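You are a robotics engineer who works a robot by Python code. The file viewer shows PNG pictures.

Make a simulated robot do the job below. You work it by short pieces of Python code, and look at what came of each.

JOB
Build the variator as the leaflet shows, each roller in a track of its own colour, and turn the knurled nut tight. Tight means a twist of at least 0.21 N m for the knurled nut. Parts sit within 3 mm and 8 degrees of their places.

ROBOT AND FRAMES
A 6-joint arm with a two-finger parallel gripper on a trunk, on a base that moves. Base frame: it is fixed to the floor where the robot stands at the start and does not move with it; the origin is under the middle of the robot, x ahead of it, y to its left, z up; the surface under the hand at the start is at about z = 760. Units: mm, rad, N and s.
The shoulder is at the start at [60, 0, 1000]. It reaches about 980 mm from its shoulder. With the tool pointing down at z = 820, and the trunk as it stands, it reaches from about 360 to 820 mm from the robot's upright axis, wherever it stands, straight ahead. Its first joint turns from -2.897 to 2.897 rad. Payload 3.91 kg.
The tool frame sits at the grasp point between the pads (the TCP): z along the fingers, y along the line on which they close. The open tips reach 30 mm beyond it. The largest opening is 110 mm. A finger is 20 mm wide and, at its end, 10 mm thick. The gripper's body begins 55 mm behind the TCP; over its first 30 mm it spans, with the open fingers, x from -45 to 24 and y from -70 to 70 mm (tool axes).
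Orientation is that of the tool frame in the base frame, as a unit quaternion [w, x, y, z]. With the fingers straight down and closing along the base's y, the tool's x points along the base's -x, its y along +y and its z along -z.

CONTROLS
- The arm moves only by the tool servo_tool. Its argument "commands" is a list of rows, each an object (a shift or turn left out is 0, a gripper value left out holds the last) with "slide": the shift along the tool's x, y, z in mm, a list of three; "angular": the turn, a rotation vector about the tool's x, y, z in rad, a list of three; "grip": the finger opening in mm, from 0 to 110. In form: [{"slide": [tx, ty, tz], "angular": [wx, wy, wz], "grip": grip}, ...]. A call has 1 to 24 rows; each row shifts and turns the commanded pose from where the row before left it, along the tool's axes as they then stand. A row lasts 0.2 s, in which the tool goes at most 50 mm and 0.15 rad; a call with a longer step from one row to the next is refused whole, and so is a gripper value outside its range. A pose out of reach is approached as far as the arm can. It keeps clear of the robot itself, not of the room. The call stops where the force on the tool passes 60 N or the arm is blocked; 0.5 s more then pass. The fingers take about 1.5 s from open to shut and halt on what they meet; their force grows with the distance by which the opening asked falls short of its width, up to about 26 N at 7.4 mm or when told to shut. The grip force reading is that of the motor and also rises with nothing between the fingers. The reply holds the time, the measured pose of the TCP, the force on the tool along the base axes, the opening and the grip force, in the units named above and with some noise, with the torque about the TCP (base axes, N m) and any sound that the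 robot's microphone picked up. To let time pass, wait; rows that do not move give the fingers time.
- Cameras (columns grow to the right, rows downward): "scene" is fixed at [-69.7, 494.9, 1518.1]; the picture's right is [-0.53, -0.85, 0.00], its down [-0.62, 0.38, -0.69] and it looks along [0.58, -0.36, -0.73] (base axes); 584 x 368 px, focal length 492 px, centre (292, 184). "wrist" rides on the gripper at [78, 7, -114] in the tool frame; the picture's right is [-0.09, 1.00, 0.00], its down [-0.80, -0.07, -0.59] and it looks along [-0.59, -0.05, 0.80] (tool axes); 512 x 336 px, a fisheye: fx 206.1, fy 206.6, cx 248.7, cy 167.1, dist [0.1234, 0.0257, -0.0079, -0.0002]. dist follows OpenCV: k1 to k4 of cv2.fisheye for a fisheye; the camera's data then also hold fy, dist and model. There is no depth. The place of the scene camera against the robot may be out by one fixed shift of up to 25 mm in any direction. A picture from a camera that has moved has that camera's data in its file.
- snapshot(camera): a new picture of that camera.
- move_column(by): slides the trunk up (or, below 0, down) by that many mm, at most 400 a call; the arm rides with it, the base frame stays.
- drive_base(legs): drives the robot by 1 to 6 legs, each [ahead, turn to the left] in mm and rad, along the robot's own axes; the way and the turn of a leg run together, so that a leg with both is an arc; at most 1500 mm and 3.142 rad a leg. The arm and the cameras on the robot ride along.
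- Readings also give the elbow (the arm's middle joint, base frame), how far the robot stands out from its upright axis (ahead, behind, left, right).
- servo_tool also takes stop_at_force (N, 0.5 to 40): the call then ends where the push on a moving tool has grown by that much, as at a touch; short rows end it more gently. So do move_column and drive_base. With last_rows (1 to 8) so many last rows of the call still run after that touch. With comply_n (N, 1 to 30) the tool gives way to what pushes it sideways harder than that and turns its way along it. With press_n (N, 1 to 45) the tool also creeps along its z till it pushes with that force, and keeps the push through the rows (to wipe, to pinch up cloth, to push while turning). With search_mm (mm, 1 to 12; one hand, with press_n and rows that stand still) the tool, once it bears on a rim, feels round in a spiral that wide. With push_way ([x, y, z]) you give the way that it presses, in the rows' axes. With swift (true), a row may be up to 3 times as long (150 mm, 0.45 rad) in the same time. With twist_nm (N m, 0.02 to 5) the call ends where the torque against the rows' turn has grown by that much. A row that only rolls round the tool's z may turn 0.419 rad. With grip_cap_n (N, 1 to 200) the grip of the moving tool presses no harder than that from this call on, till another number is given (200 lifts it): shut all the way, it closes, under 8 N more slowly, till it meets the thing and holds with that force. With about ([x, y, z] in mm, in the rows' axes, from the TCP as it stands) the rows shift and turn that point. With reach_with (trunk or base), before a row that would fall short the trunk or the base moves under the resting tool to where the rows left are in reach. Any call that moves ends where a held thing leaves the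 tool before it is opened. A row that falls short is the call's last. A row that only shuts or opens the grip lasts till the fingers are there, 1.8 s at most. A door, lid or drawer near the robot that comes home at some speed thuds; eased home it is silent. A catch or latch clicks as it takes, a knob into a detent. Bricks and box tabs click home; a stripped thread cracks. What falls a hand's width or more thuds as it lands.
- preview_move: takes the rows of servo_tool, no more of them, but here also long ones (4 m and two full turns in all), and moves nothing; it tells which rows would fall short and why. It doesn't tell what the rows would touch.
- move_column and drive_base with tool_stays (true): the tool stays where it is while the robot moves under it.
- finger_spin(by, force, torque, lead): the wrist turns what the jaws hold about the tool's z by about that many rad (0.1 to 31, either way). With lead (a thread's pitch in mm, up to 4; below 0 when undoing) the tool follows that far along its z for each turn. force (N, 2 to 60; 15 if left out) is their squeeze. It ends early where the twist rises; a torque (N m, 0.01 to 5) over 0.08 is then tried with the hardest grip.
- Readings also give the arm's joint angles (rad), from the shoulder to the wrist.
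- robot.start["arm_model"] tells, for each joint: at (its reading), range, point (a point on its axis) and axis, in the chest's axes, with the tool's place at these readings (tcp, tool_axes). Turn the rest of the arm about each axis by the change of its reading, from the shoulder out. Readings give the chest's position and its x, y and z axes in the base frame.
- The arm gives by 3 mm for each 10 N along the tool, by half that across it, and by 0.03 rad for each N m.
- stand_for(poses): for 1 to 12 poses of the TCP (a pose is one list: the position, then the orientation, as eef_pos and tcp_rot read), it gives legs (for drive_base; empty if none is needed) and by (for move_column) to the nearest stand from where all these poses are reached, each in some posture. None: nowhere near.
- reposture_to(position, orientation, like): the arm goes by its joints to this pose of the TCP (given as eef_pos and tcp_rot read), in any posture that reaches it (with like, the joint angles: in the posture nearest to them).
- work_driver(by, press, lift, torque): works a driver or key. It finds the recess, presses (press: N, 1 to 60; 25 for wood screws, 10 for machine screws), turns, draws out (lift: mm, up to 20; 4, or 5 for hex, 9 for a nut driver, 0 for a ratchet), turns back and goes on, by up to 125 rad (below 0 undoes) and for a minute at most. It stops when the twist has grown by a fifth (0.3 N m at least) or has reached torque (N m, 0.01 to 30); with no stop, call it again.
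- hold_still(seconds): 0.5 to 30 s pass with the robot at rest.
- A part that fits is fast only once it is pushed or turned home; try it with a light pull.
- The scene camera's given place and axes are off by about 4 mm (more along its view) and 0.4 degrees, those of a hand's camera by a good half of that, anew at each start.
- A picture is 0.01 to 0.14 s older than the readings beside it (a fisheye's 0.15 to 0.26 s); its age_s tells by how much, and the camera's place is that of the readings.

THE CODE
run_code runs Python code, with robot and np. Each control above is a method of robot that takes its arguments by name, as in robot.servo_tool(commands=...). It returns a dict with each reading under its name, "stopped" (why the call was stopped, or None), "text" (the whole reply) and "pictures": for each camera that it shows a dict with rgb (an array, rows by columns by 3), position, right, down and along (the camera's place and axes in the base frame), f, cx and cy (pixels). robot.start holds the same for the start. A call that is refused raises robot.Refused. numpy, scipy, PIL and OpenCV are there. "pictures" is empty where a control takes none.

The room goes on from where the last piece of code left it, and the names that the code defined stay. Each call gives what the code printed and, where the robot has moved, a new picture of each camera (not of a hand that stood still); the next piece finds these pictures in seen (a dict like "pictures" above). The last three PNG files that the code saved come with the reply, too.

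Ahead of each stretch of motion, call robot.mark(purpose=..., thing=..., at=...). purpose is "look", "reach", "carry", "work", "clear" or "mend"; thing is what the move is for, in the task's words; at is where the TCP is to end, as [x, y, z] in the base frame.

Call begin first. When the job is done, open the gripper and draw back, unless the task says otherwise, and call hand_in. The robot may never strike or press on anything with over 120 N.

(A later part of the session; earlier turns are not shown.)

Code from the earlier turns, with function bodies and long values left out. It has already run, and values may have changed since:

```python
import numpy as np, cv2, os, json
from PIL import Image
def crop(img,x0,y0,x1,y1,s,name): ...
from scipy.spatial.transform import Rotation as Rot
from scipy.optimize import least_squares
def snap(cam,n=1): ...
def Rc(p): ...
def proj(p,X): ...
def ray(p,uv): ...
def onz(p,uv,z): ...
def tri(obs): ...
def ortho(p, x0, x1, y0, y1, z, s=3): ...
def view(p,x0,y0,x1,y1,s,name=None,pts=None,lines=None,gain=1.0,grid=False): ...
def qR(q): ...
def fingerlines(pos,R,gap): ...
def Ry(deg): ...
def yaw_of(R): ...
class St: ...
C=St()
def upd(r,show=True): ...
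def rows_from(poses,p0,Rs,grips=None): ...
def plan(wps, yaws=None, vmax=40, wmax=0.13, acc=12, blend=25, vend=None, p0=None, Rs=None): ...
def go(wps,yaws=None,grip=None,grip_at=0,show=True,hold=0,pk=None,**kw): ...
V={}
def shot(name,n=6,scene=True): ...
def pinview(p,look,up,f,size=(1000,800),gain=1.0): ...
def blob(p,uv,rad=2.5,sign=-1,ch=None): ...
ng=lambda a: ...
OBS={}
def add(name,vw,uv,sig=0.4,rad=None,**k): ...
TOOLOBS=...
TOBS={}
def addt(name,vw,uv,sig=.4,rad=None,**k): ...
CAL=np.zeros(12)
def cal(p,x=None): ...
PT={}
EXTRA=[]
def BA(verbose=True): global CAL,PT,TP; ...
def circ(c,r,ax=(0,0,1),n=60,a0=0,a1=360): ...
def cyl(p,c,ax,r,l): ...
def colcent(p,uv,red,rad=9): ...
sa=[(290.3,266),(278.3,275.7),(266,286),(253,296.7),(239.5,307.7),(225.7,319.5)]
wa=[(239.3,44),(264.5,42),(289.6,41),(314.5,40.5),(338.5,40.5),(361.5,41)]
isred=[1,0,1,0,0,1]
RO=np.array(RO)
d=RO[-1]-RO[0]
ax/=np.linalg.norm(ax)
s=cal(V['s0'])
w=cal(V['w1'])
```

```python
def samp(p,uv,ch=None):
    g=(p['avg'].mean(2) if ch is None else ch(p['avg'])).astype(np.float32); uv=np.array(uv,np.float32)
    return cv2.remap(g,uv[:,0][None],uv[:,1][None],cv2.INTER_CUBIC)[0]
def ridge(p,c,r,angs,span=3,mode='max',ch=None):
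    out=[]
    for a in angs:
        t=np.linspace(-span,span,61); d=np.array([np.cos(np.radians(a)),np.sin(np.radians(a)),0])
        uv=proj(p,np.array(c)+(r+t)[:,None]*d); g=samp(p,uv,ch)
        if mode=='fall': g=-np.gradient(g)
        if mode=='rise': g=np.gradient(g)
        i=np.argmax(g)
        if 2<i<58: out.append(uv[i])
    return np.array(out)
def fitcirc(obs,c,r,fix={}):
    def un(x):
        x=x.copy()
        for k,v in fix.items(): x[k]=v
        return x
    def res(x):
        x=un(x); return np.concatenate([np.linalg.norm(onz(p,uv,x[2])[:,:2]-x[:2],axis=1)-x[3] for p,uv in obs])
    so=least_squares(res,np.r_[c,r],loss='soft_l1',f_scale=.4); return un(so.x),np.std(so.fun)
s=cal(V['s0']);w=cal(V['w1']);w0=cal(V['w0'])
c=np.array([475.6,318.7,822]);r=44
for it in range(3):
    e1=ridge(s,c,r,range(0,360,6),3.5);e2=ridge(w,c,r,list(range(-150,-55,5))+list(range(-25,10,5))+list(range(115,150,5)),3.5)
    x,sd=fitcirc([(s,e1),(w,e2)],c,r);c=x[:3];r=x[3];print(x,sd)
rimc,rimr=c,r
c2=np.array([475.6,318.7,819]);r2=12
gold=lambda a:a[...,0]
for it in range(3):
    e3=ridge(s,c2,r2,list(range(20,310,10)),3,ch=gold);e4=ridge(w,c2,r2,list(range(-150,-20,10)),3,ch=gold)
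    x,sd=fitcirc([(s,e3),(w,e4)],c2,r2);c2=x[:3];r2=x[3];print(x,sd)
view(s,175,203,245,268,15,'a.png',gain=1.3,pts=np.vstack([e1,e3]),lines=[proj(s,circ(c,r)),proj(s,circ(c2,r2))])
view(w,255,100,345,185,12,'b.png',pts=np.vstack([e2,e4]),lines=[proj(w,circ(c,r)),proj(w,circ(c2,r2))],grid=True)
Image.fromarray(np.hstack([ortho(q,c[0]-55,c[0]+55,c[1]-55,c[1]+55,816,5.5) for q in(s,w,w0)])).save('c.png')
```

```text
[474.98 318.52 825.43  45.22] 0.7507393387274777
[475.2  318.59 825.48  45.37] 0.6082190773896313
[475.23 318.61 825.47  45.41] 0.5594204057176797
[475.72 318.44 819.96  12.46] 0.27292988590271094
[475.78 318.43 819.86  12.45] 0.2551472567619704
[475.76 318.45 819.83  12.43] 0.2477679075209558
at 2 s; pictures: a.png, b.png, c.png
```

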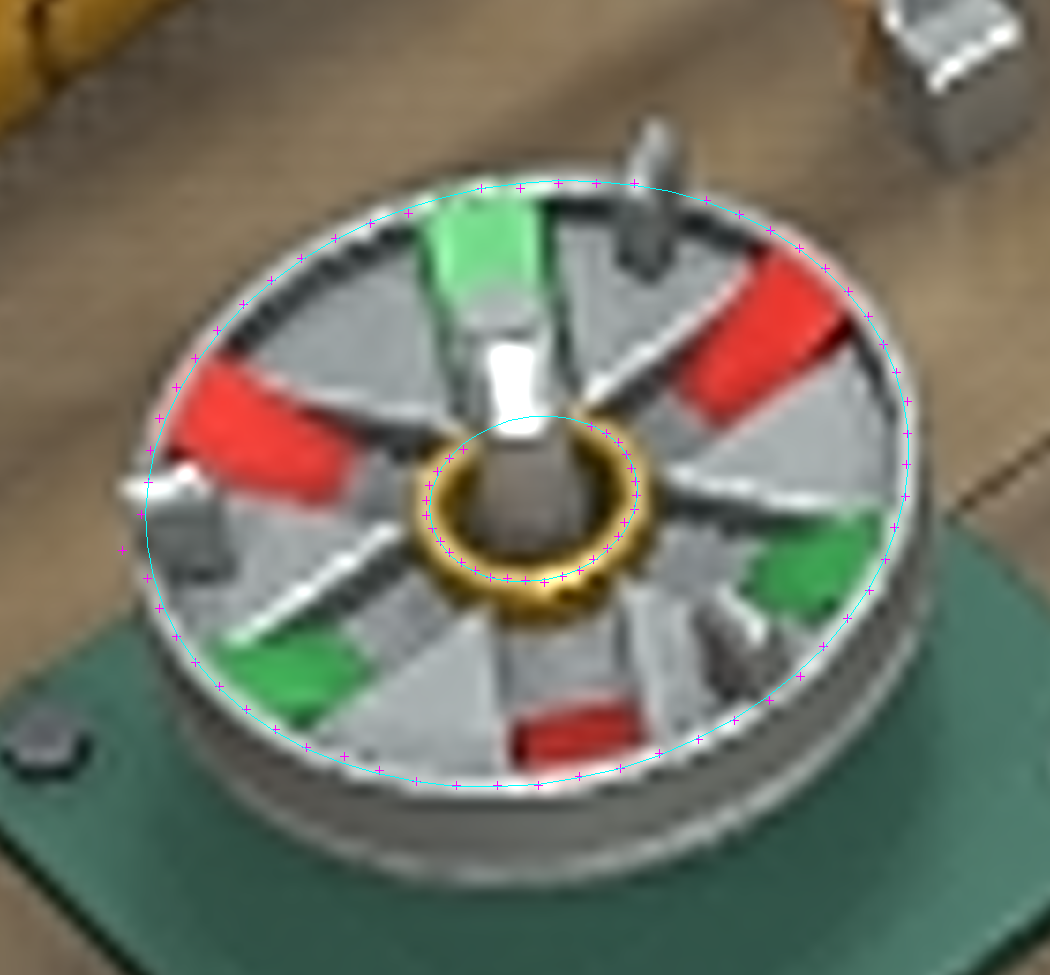

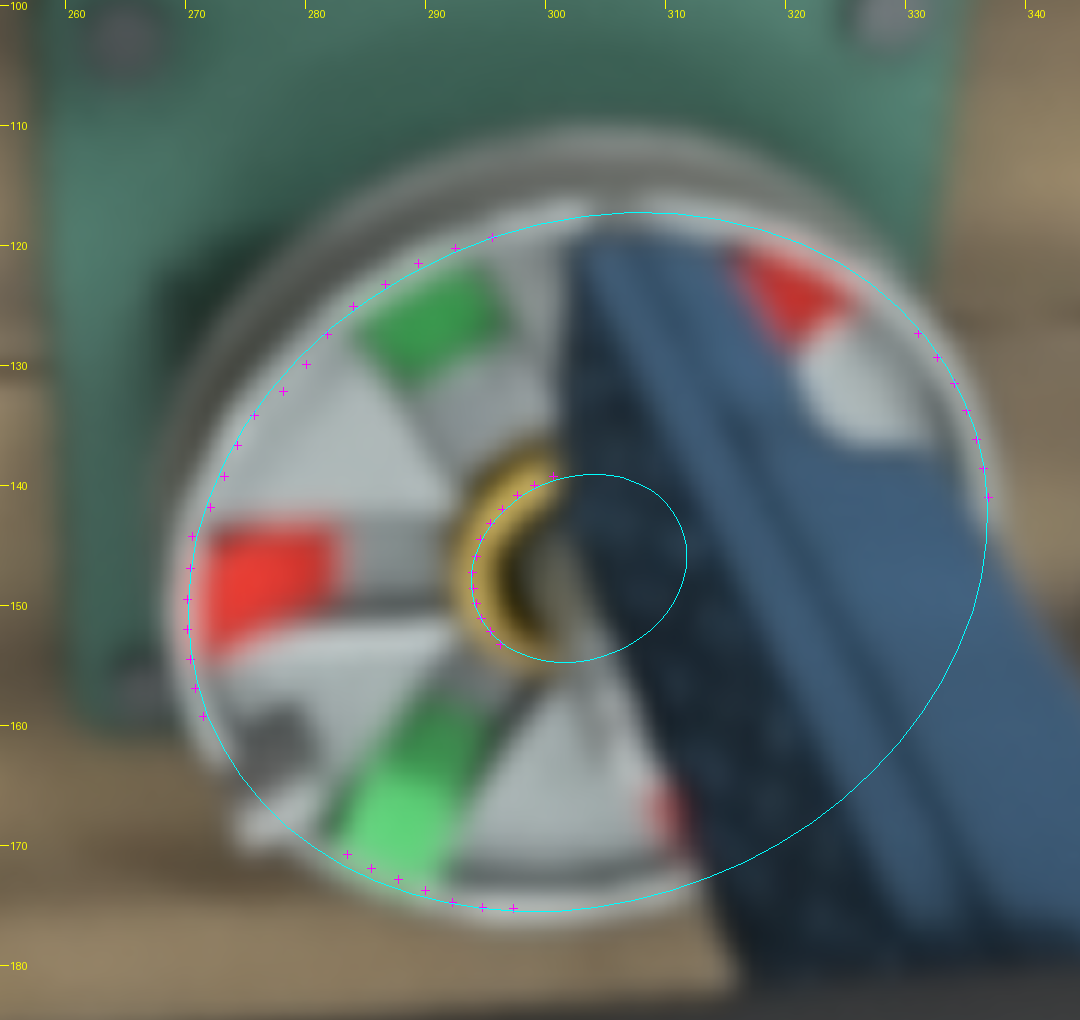

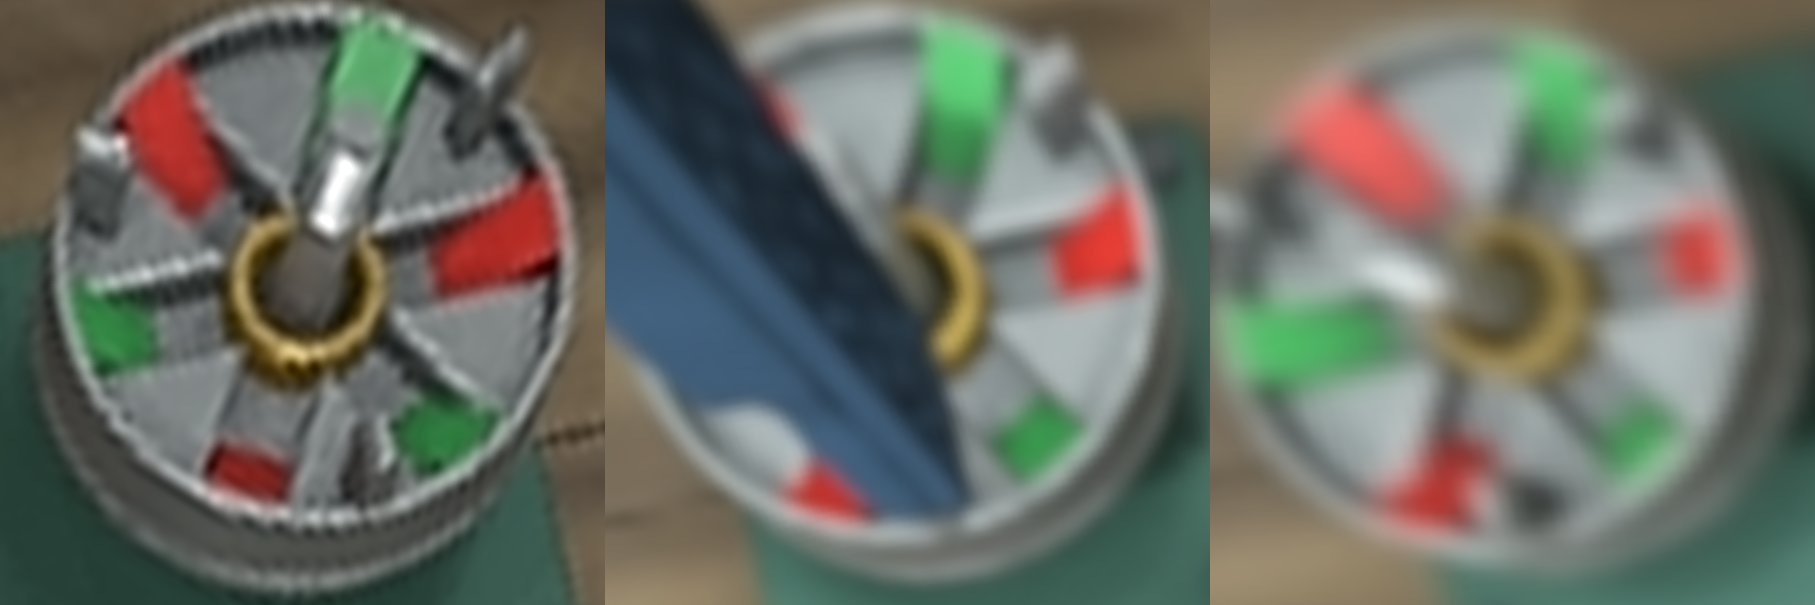

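```python
VC=np.array([475.5,318.5]);A0=-16.0
def P3(a,r,t,z,c=None):
    c=VC if c is None else c
    a=np.radians(a);return np.array([c[0]+r*np.cos(a)-t*np.sin(a),c[1]+r*np.sin(a)+t*np.cos(a),z])
def varlines(zf=812.3,zw=818.3,hw=7.3,r0=26,pr=(36,44),pt=2,pz=836,zs=868,rs=6.5):
    L=[]
    for k in range(6):
        a=A0+60*k
        L.append([P3(a,r0,-hw,zf),P3(a,r0,hw,zf)])
        for sg in(1,-1):
            L.append([P3(a,13,sg*hw,zw),P3(a,44,sg*hw,zw)])
    for k in range(3):
        a=A0-30+120*k
        for z in(zw,pz): L.append([P3(a,pr[0],-pt,z),P3(a,pr[1],-pt,z),P3(a,pr[1],pt,z),P3(a,pr[0],pt,z),P3(a,pr[0],-pt,z)])
    L.append(circ([*VC,zs],rs)); L.append(circ([*VC,820],14))
    return [np.array(l) for l in L]
L=varlines()
view(s,175,203,245,268,17,'a.png',gain=1.3,lines=[proj(s,l) for l in L])
view(w,255,100,345,185,12,'b.png',lines=[proj(w,l) for l in L],grid=True)
view(w0,360,50,425,110,16,'c.png',lines=[proj(w0,l) for l in L],grid=True)
```

```text
at 2 s; pictures: a.png, b.png, c.png
```

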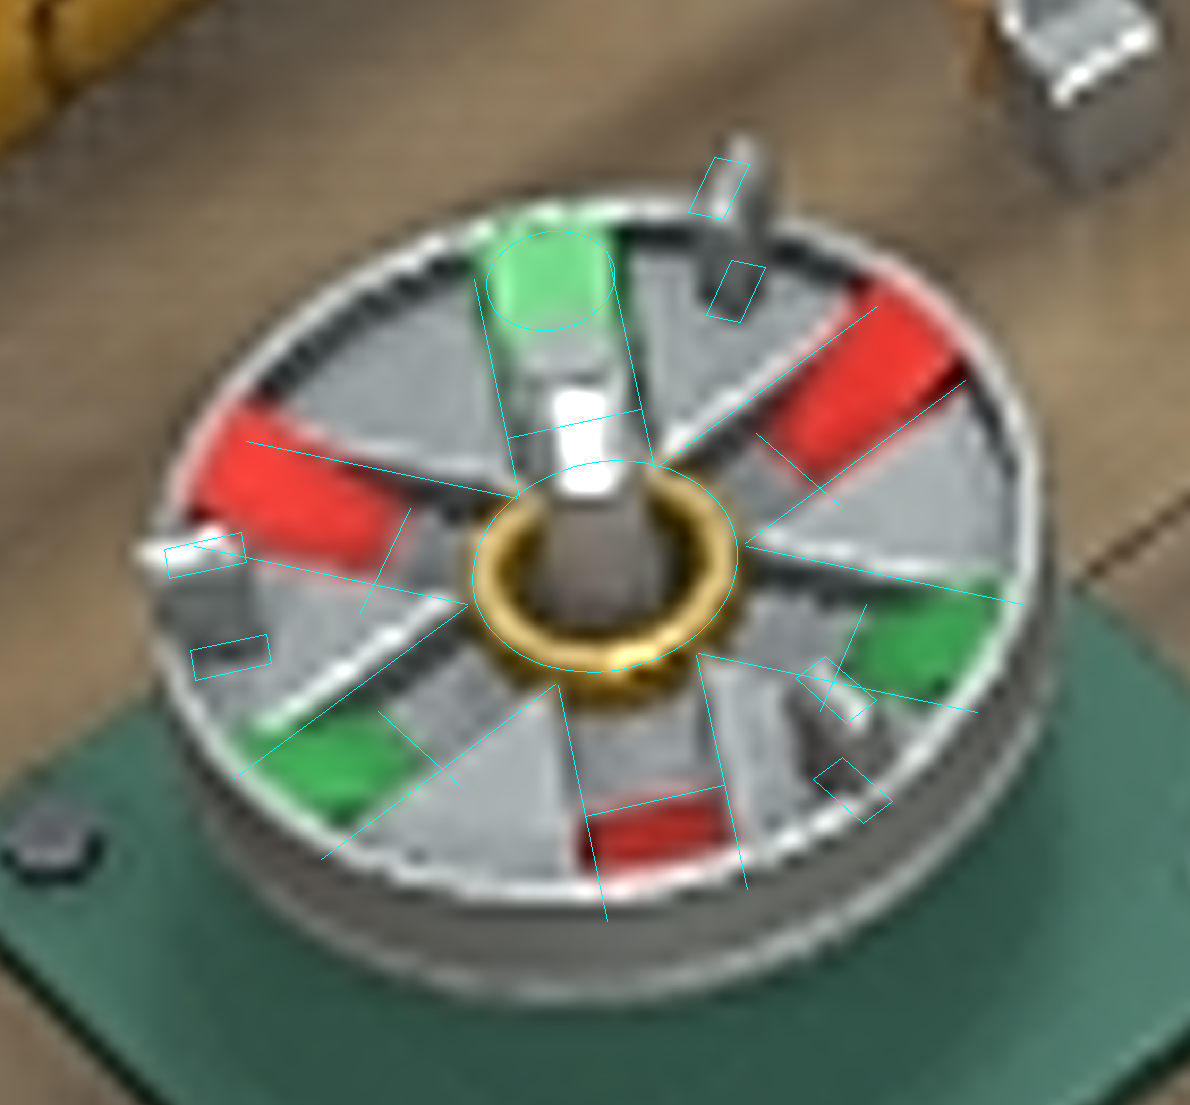

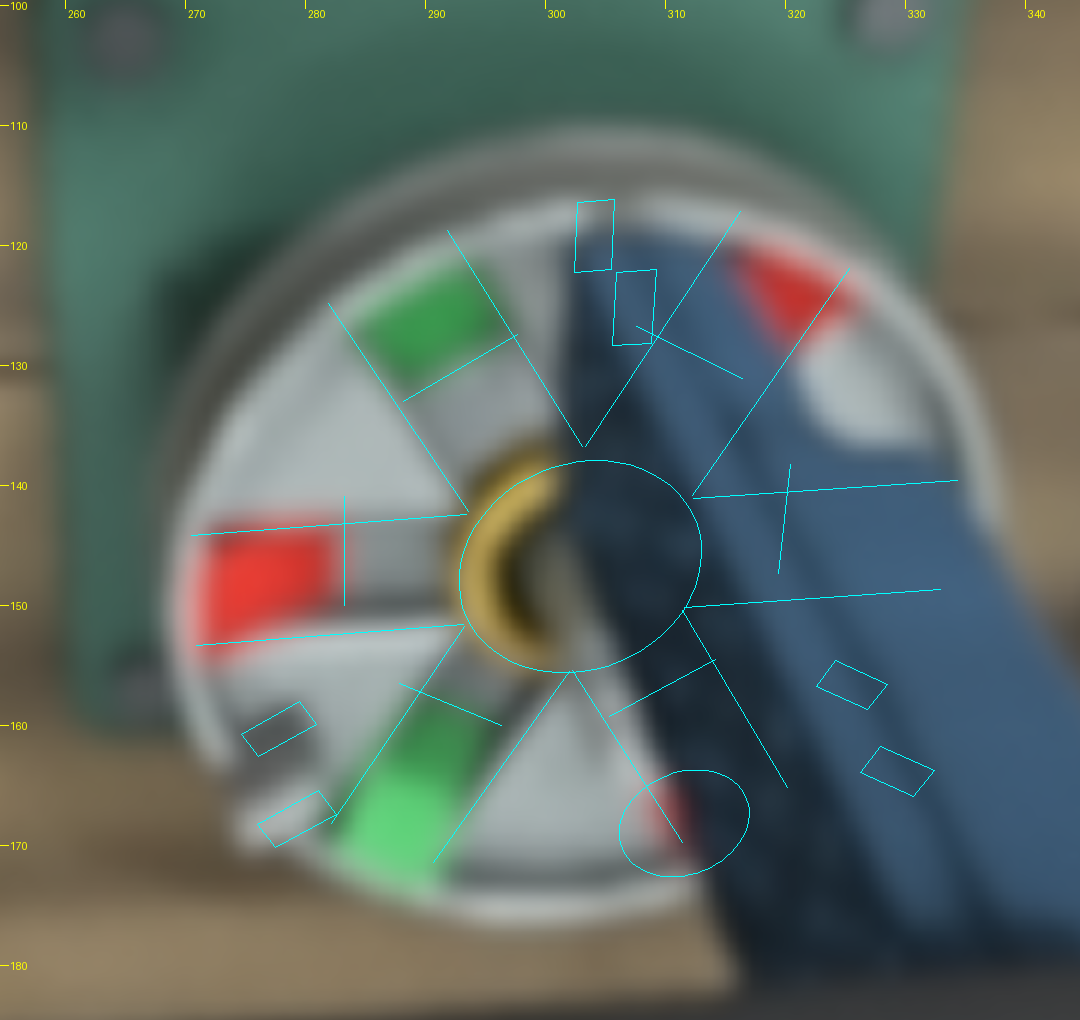

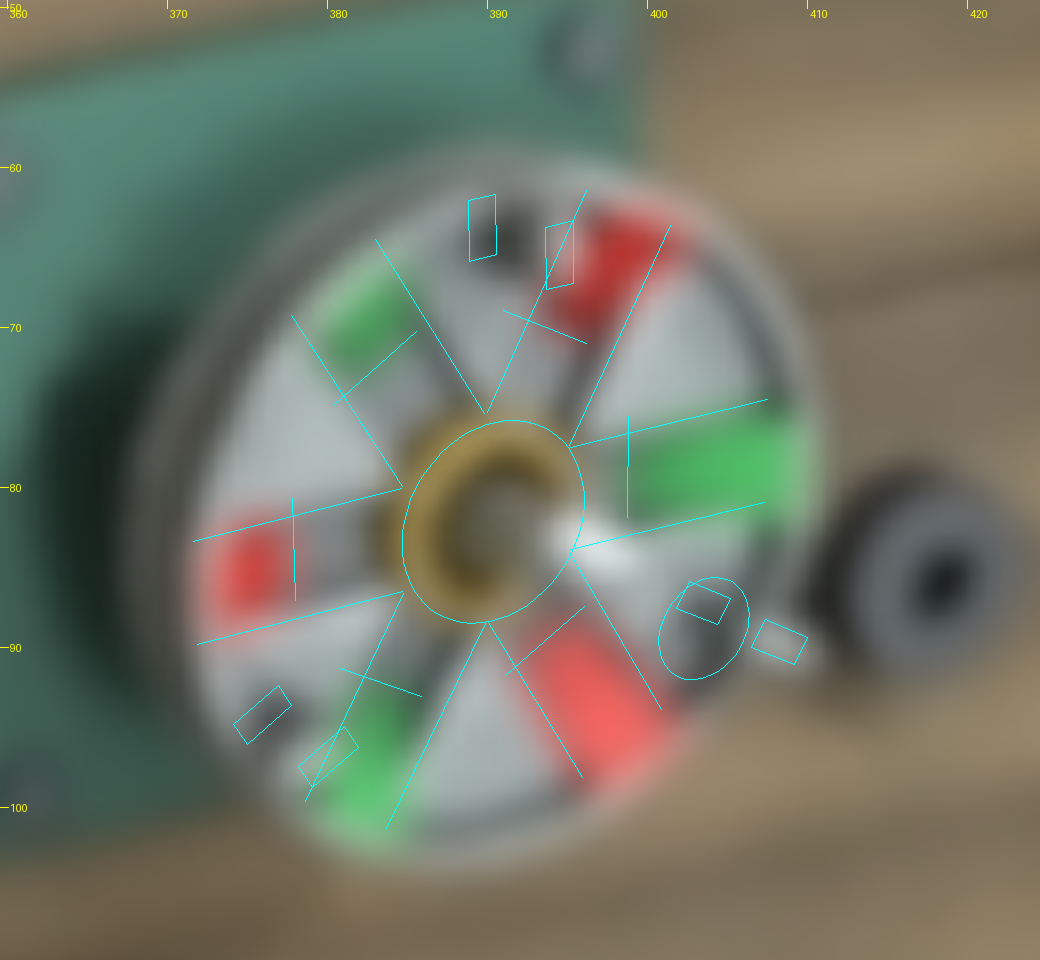

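```python
def dirv(a): return np.array([np.cos(np.radians(a)),np.sin(np.radians(a)),0.])
RY=13.1
g=RO[0]+2.5*dirv(RY); tgt=[g[0],g[1],833]
robot.mark(purpose='reach',thing='red roller',at=[g[0],g[1],815])
r=go([[g[0]+3,g[1]+1,865],tgt],[RY,RY],grip=21,pk=dict(vmax=32,acc=10,vend=6))
w,s=shot('2')
w=cal(w);s=cal(s)
L=fingerlines(C.pos,C.R,C.r['finger_gap']); ax=dirv(RY+90)
view(w,160,70,400,200,6,'a.png',grid=True,lines=[proj(w,l) for l in L]+sum([cyl(w,c,ax,8,13) for c in RO],[]))
view(s,250,215,330,295,13,'b.png',grid=True,gain=1.3,lines=[proj(s,l) for l in L]+sum([cyl(s,c,ax,8,13) for c in RO],[]))
```

```text
t 4.5 pos [366.9 217.5 833.4] yaw 13.2 tilt [ 0.01 -0.11] F [-1.0, -0.7, -0.9] M [-0.03, 0.01, 0.0] gap 20.8 gf 0.0 stopped None
at 5 s; pictures: scene, wrist, a.png, b.png
```

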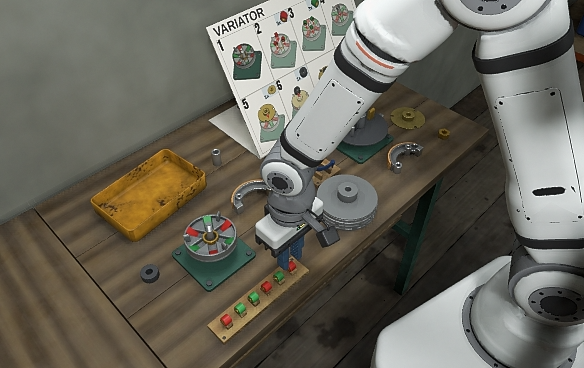

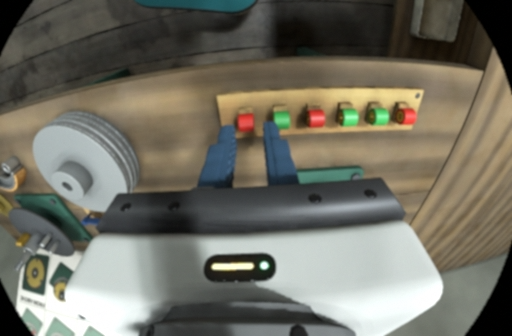

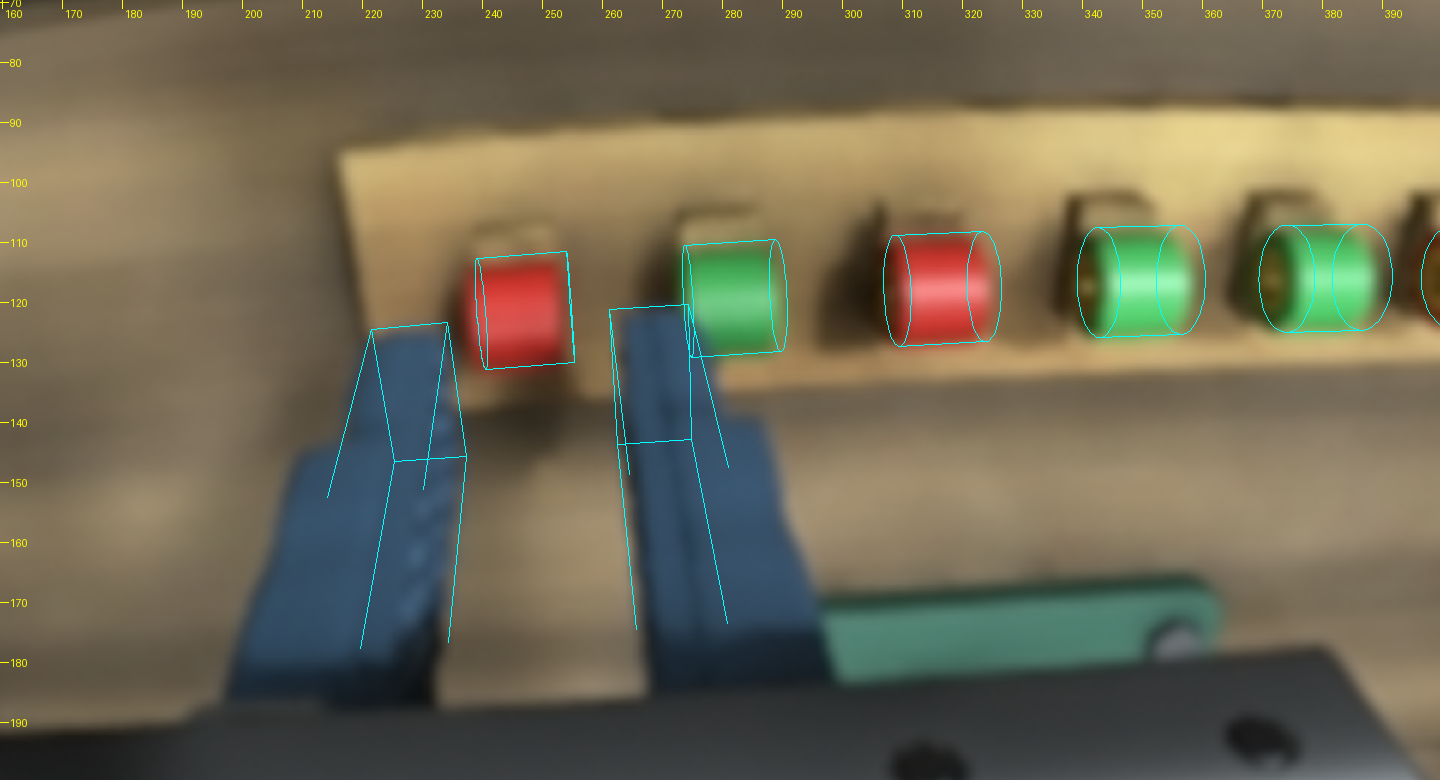

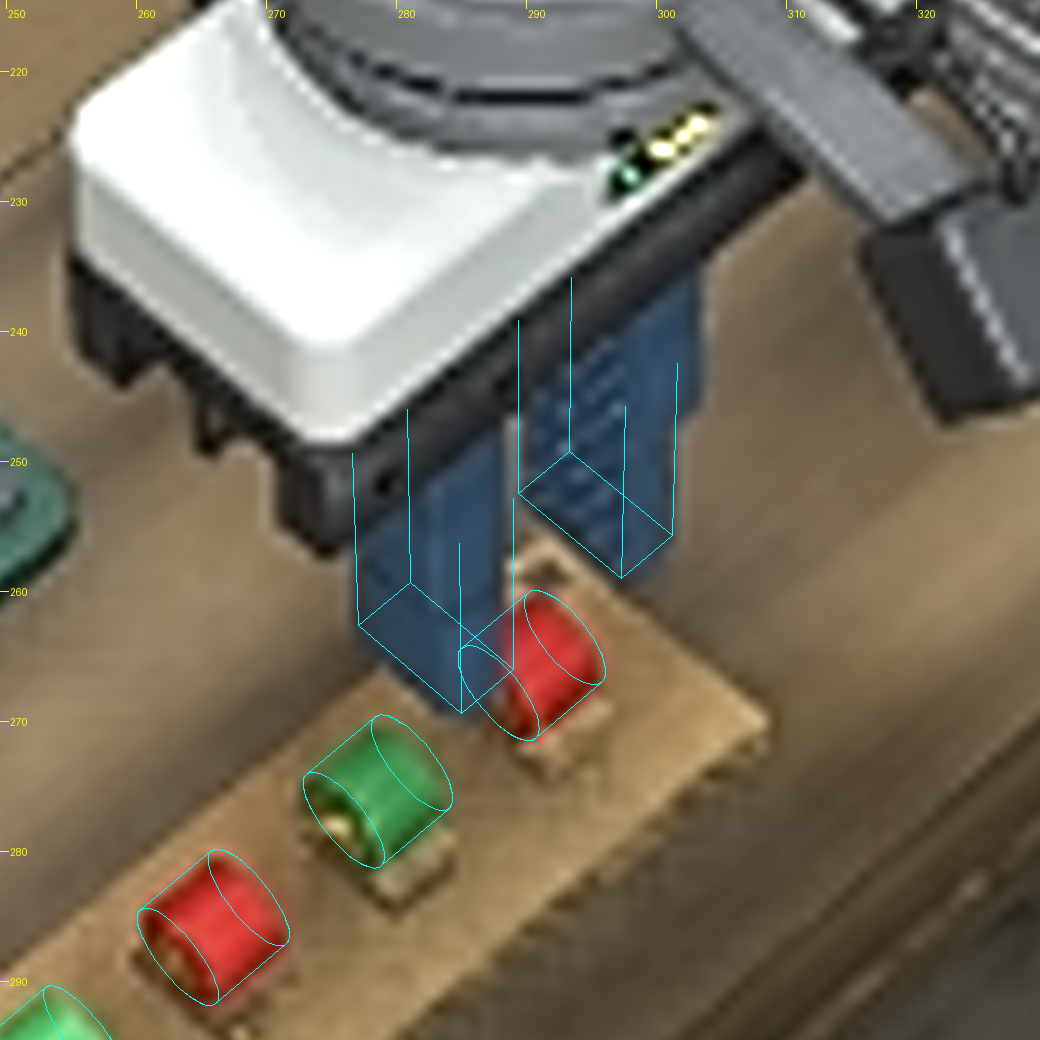

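```python
add('rs1','w2',(417.3,96),.3,2.8);add('drum','w2',(66.3,185.3),.5,6)
TOOLOBS+=[('s2',[10,20.9,30],(284.7,270.2),.7),('s2',[10,-10.9,30],(297.5,259.3),.7)]
addt('A','s2',(278.8,251.7),.6)
print(OBS['rs1'],OBS['drum'])
view(V['w2'],200,80,300,170,13,'a.png',grid=True,gain=1.4)
view(V['w2'],330,75,440,195,10,'b.png',grid=True,gain=1.2)
view(V['s2'],295,0,365,55,16,'c.png',grid=True,gain=1.1)
```

```text
{'s0': (array([223.8 , 337.28]), 0.3), 'w0': (array([413.2,   3.8]), 0.5), 'w1': (array([369.13,  28.53]), 0.3), 'w2': (array([417.11,  95.41]), 0.3)} {'s0': (array([347.81, 188.78]), 0.3), 'w0': (array([258.75,  68.44]), 0.4), 'w1': (array([96.33, 98.02]), 0.4), 'w2': (array([ 66.47, 185.58]), 0.5)}
at 5 s; pictures: a.png, b.png, c.png
```

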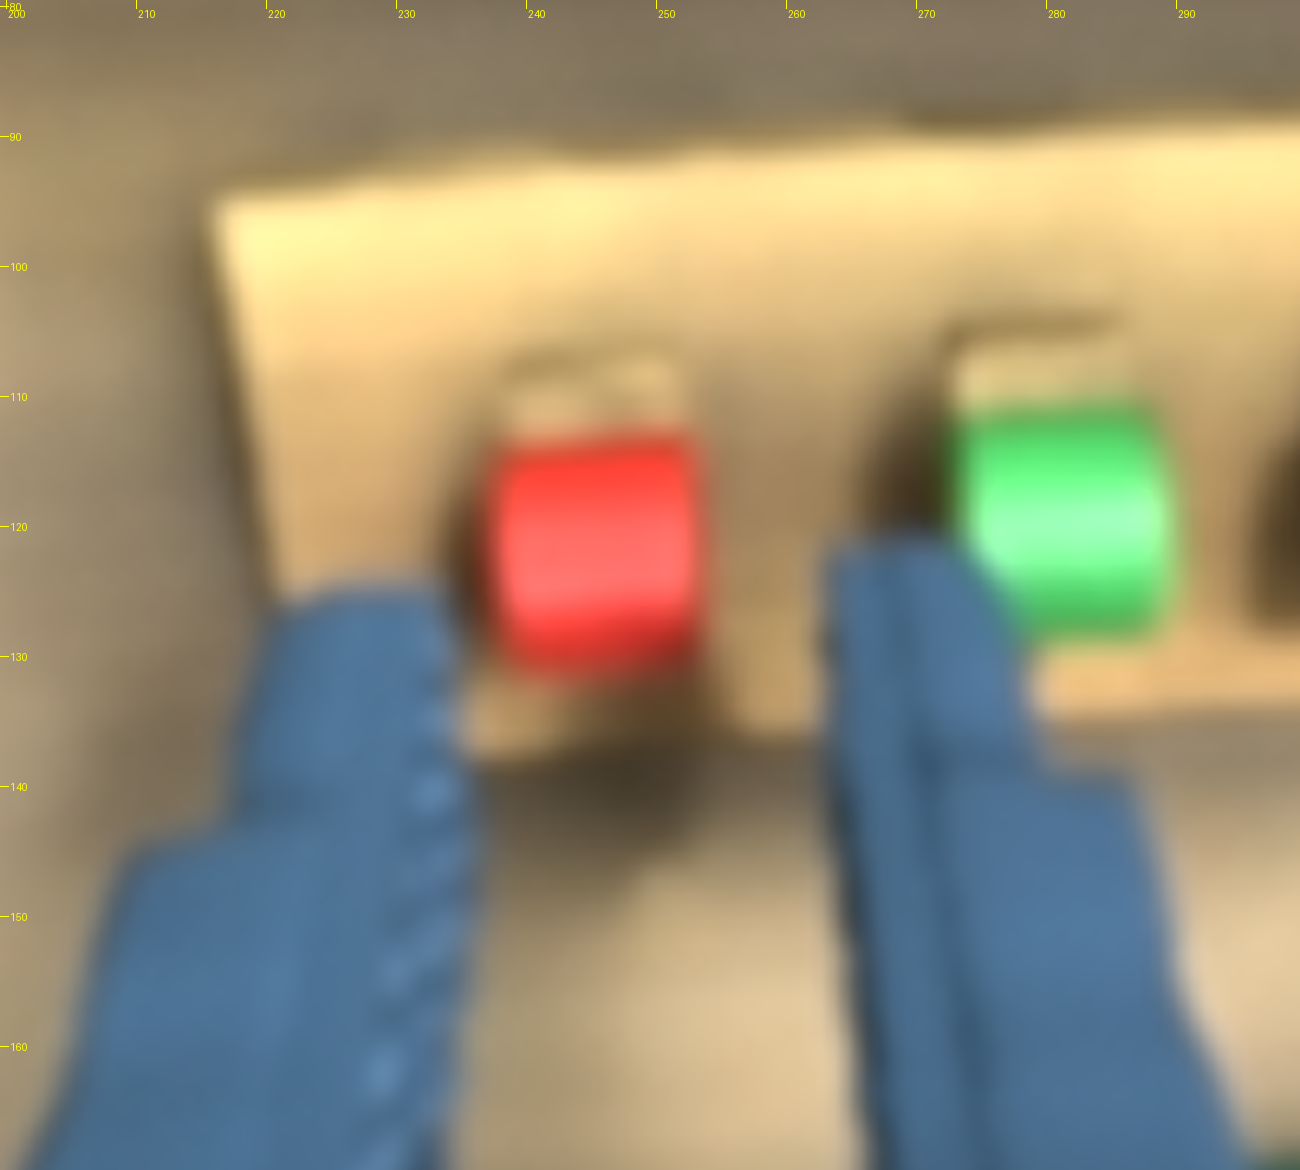

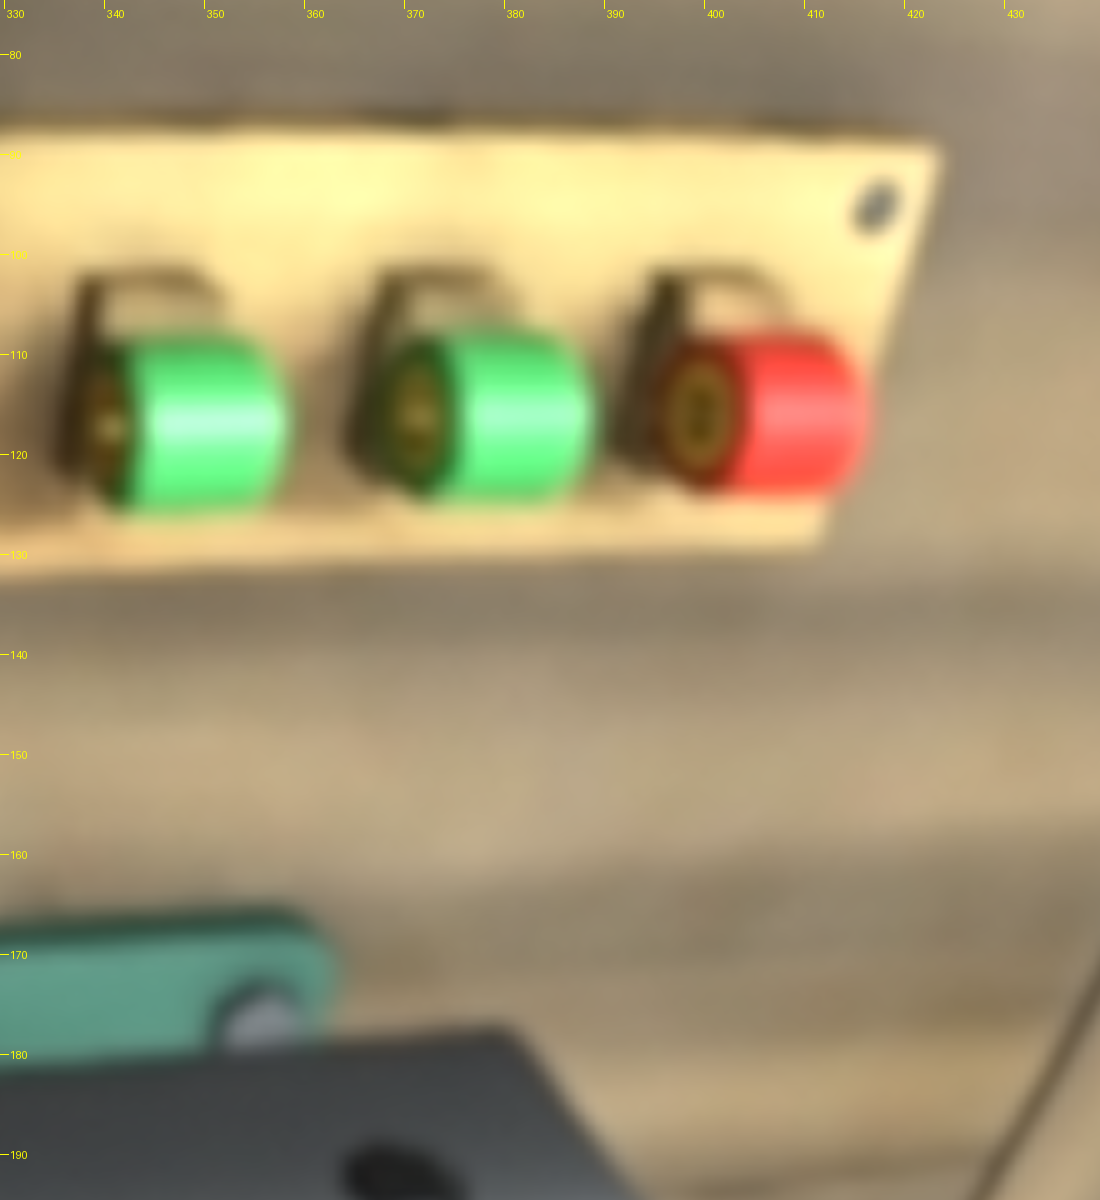

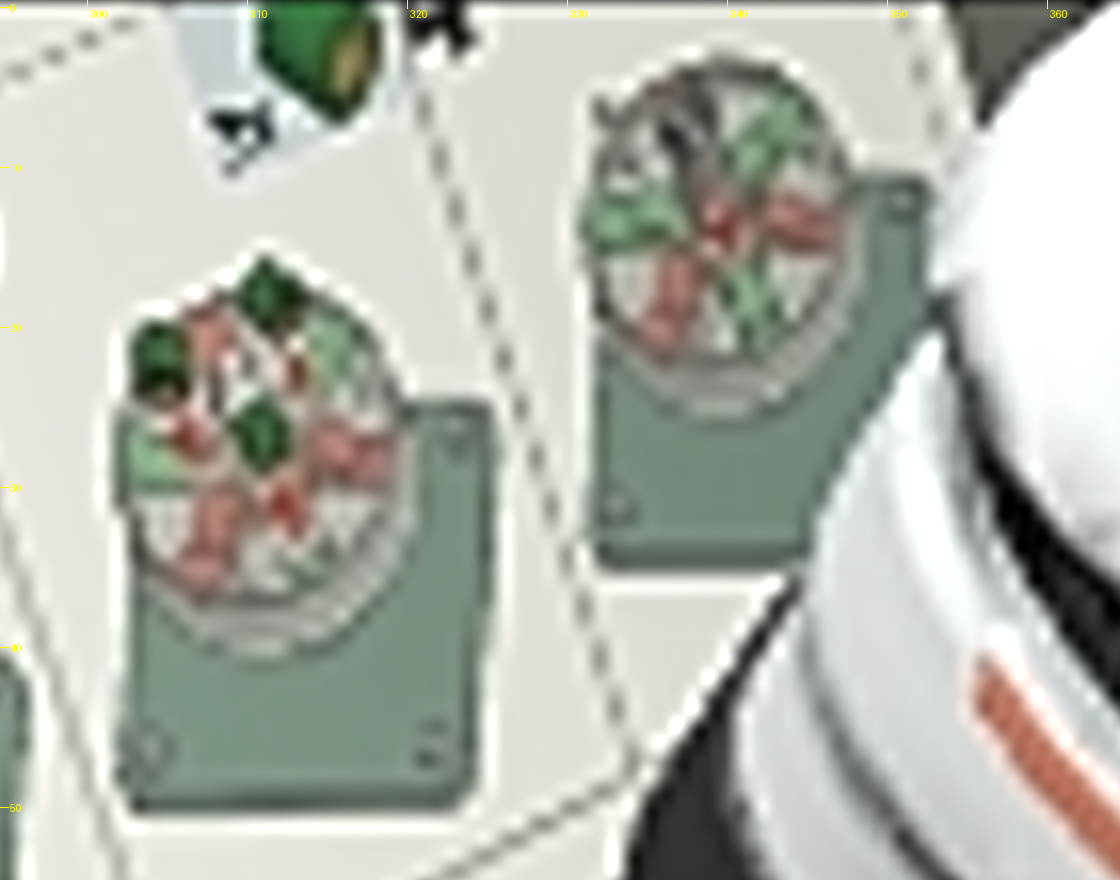

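```python
TOOLOBS+=[('w2',[10,-15.9,30],(227.2,124.5),.5),('w2',[10,15.9,30],(268.7,120.6),.5)]
add('bB','w2',(355.7,177.8),.8)
BA()
def polycent(H):
    m=cv2.moments(H.astype(np.float32)); return m['m00'],np.array([m['m10'],m['m01']])/m['m00']
def sidecent(p,c,ax,r=8,l=13):
    H,A,B=cyl(p,c,ax,r,l); a,cc=polycent((H-H[0])*20); cc=cc/20+H[0]
    d=(p['position']-c)@ax
    if abs(d)>l/2:
        E=A if d>0 else B; a2,c2=polycent((E-H[0])*20); c2=c2/20+H[0]; cc=(a*cc-a2*c2)/(a-a2)
    return cc
def colcent2(p,uv,red,rad):
    a=p['avg']; R_,G_,B_=a[...,0],a[...,1],a[...,2]
    m=(R_-G_*1.25) if red else (G_-R_*.85)
    Y,X=np.mgrid[:a.shape[0],:a.shape[1]]; k=(np.hypot(X-uv[0],Y-uv[1])<rad); pk=np.percentile(m[k],90)
    m=np.clip((m/pk-.3)/.25,0,1)*k
    return np.array([(m*X).sum(),(m*Y).sum()])/m.sum()
ax=dirv(RY+90); RO2=[]
for i in range(6):
    ob=[]
    for vw,rad,sg in(('s0',8,.3),('w1',11,.3),('w2',14,.3 if i!=1 else 1)):
        p=cal(V[vw]); ob.append((p,colcent2(p,sidecent(p,RO[i],ax),isred[i],rad),sg))
    so=least_squares(lambda c:np.concatenate([(sidecent(p,c,ax)-uv)/sg for p,uv,sg in ob]),RO[i],diff_step=1e-4)
    RO2.append(so.x);print(so.x,so.fun*.3)
RO2=np.array(RO2);d=RO2[-1]-RO2[0];print(np.degrees(np.arctan2(-d[0],d[1])),np.linalg.norm(d)/5)
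w=cal(V['w2']);s=cal(V['s2'])
L=fingerlines(C.pos,C.R,C.r['finger_gap']+1)
view(w,200,85,430,160,6.5,'a.png',grid=True,lines=[proj(w,l) for l in L]+sum([cyl(w,c,ax,8,13) for c in RO2],[]))
view(s,215,235,315,335,11,'b.png',grid=True,gain=1.3,lines=[proj(s,l) for l in L]+sum([cyl(s,c,ax,8,13) for c in RO2],[]))
```

```text
cost 23.292439280125304 scene [  9.44 -15.04  14.91] [-0.08  0.3  -0.08] wrist [-2.52  0.74 -0.83] [ 0.19 -0.29 -0.18] bar [ 23.72 -64.84  46.04  25.26]
sd [2.39 2.59 1.89] [0.14 0.15 0.16] [0.71 0.31 1.  ] [0.09 0.14 0.14]
rs1 [312.37 377.21 769.74] [0.7  0.62 1.19]
rs2 [385.01 201.82 769.69] [0.74 0.64 1.22]
bB [419.27 353.72 770.32] [0.91 0.73 1.51]
bC [439.9  262.15 770.26] [0.96 0.62 1.52]
nut [494.16 435.87 775.95] [1.17 0.96 1.77]
drum [442.34  34.52 815.31] [1.04 0.88 1.46]
srs [520.3   53.03 773.34] [6.17 5.04 8.81]
bb1 [538.59 -75.33 769.58] [1.83 1.86 1.92]
shoe [558.24 147.83 778.99] [1.52 1.   2.19]
plate [ 602.94 -273.72  764.63] [4.37 4.85 6.04]
gnut [ 506.85 -301.44  764.81] [2.9  3.97 4.74]
bush [699.86 202.41 793.4 ] [2.34 1.3  2.62]
ring [475.58 318.31 819.58] [1.51 0.88 2.13]
  res rs2 w0 [ 0.98 -0.38]
  res bB w2 [ 0.14 -1.02]
  res drum w1 [-1.11  0.4 ]
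  res bb1 w0 [ 0.76 -0.52]
  res bb1 w1 [-0.76  0.34]
  res tool s0 [-0.84  0.83]
  res tool s0 [-0.74 -0.2 ]
  res tool s1 [ 0.06 -0.85]
[366.08 215.29 782.72] [ 0.55 -0.29 -0.85  0.47  0.88 -0.29]
[358.52 245.05 784.11] [ 0.24  0.03 -0.07  0.17  0.44 -0.1 ]
[352.77 274.07 782.45] [ 0.37 -0.07 -0.57  0.62  0.58 -0.33]
[345.8  303.26 783.52] [ 0.25 -0.11 -0.5   0.65  0.51 -0.4 ]
[339.1  332.76 783.24] [ 0.28 -0.03 -0.39  0.67  0.44 -0.37]
[332.64 362.27 782.59] [ 0.25 -0.09 -0.12  0.62  0.25 -0.39]
12.816162042444352 30.147353471262072
at 5 s; pictures: a.png, b.png
```

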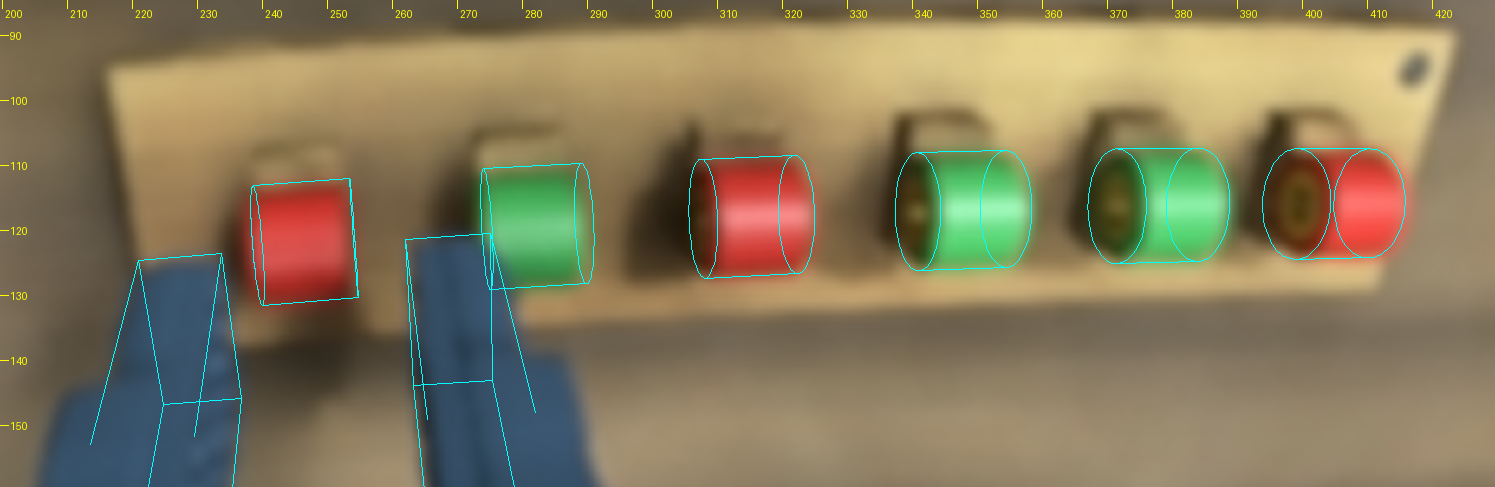

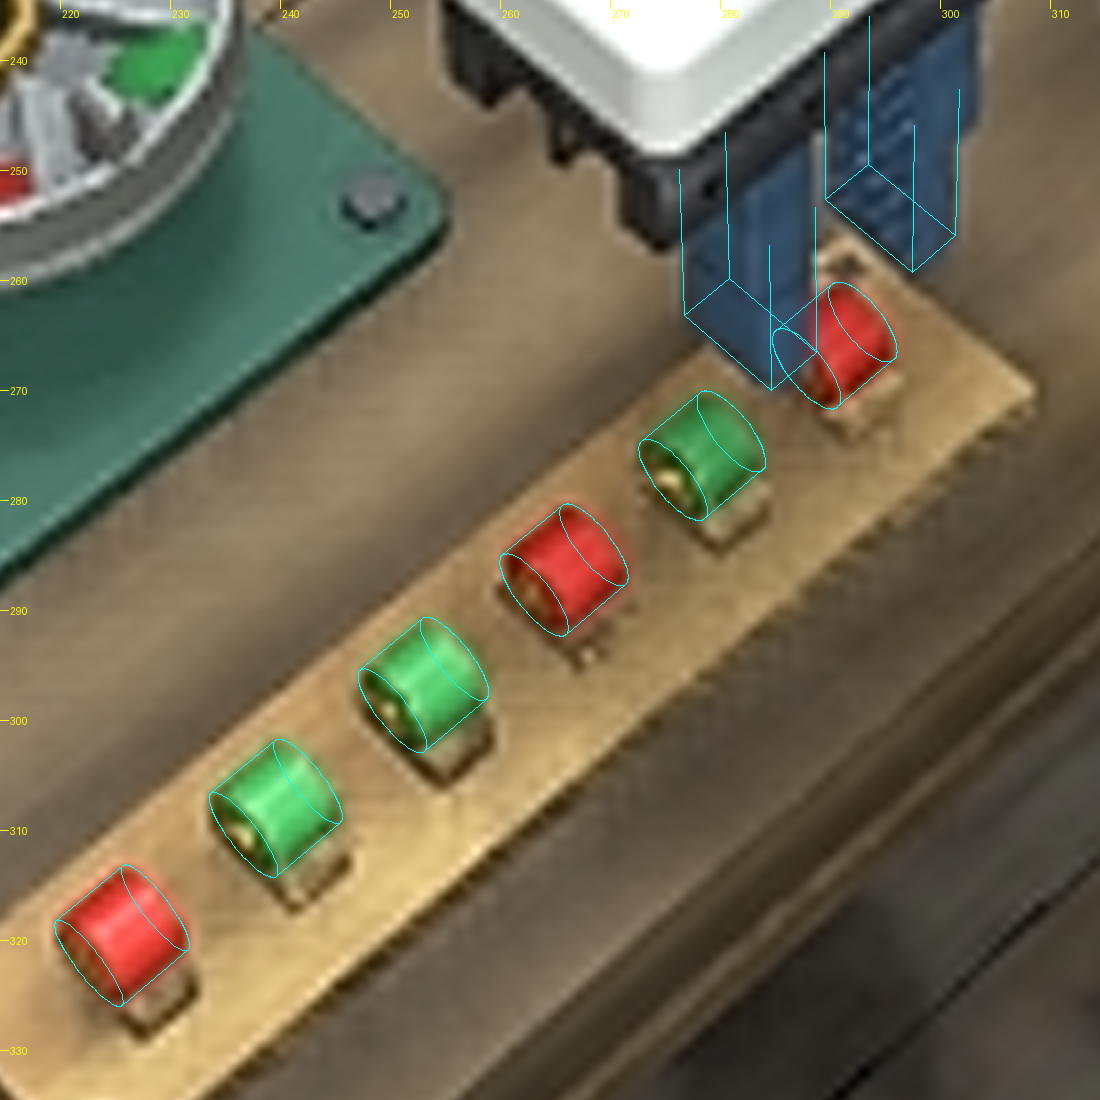

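```python
RY=12.9
RK=np.array([np.array([365.9,215.1,783.])+i*30.15*dirv(RY+90) for i in range(6)]); print(RK-RO2)
OFF=2.5
g=RK[0]+OFF*dirv(RY); g[2]=814.3
robot.mark(purpose='reach',thing='red roller',at=g.tolist())
r=go([g+[0,0,10],g],[RY,RY],pk=dict(vmax=7,acc=5,vend=3,blend=5),stop_at_force=6); print(g)
def grip(v,n=1,**k):
    C.grip=v; return upd(robot.servo_tool(commands=[{'grip':v}]+[{}]*(n-1),**k))
if not r['stopped'] and np.linalg.norm(C.pos-g)<1.6:
    r=grip(9.5); print(r['text'])
w,s=shot('3')
w=cal(w);s=cal(s)
L=fingerlines(C.pos,C.R,C.r['finger_gap']+1); ax=dirv(RY+90)
view(w,200,90,300,180,11,'a.png',grid=True,gain=1.4,lines=[proj(w,l) for l in L]+sum([cyl(w,c,ax,8,13) for c in RK],[]))
view(s,265,240,315,290,18,'b.png',grid=True,gain=1.5,lines=[proj(s,l) for l in L]+sum([cyl(s,c,ax,8,13) for c in RK],[]))
```

```text
[[-0.18 -0.19  0.28]
 [ 0.65 -0.56 -1.11]
 [-0.33 -0.2   0.55]
 [-0.1   0.01 -0.52]
 [-0.12 -0.1  -0.24]
 [-0.4  -0.22  0.41]]
t 5.8 pos [368.8 215.1 815.5] yaw 12.7 tilt [ 0.13 -0.1 ] F [-0.1, 0.0, -0.2] M [0.0, -0.05, -0.02] gap 20.8 gf 0.0 stopped None
[368.34 215.66 814.3 ]
t 6.4 pos [368.9 215.1 815.3] yaw 12.7 tilt [ 0.13 -0.1 ] F [0.2, 0.4, 0.0] M [0.0, 0.0, 0.01] gap 12.7 gf 7.9 stopped None
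time_s: 6.4
eef_pos: [368.9, 215.1, 815.3]
tcp_rot: [0.001, -0.111, 0.994, -0.001]
ft_force: [0.2, 0.4, 0.0]
mean force: [0.54, -0.28, -0.07]
moment: [0.0, 0.0, 0.01]
finger_gap: 12.7
gripper_force: 7.9
joint angles: [-0.609, 0.428, 0.0, 2.327, -0.003, 0.387, 0.391]
elbow: [220.1, 114.6, 1347.7]
joints allow a turn about the tool's z of: [2.618, -3.316]
trunk travel left (down, up): [-425.0, 185.0]
robot x, y, heading: [1.1, -1.0, 0.004]
stands out: [427.0, 260.0, 274.0, 263.0]
chest position: [0.6, -0.7, 999.5]
chest axes: [[1.0, 0.0, -0.0001], [0.0, 1.0, 0.0], [0.0001, 0.0, 1.0]]
at 6 s; pictures: scene, wrist, a.png, b.png
```

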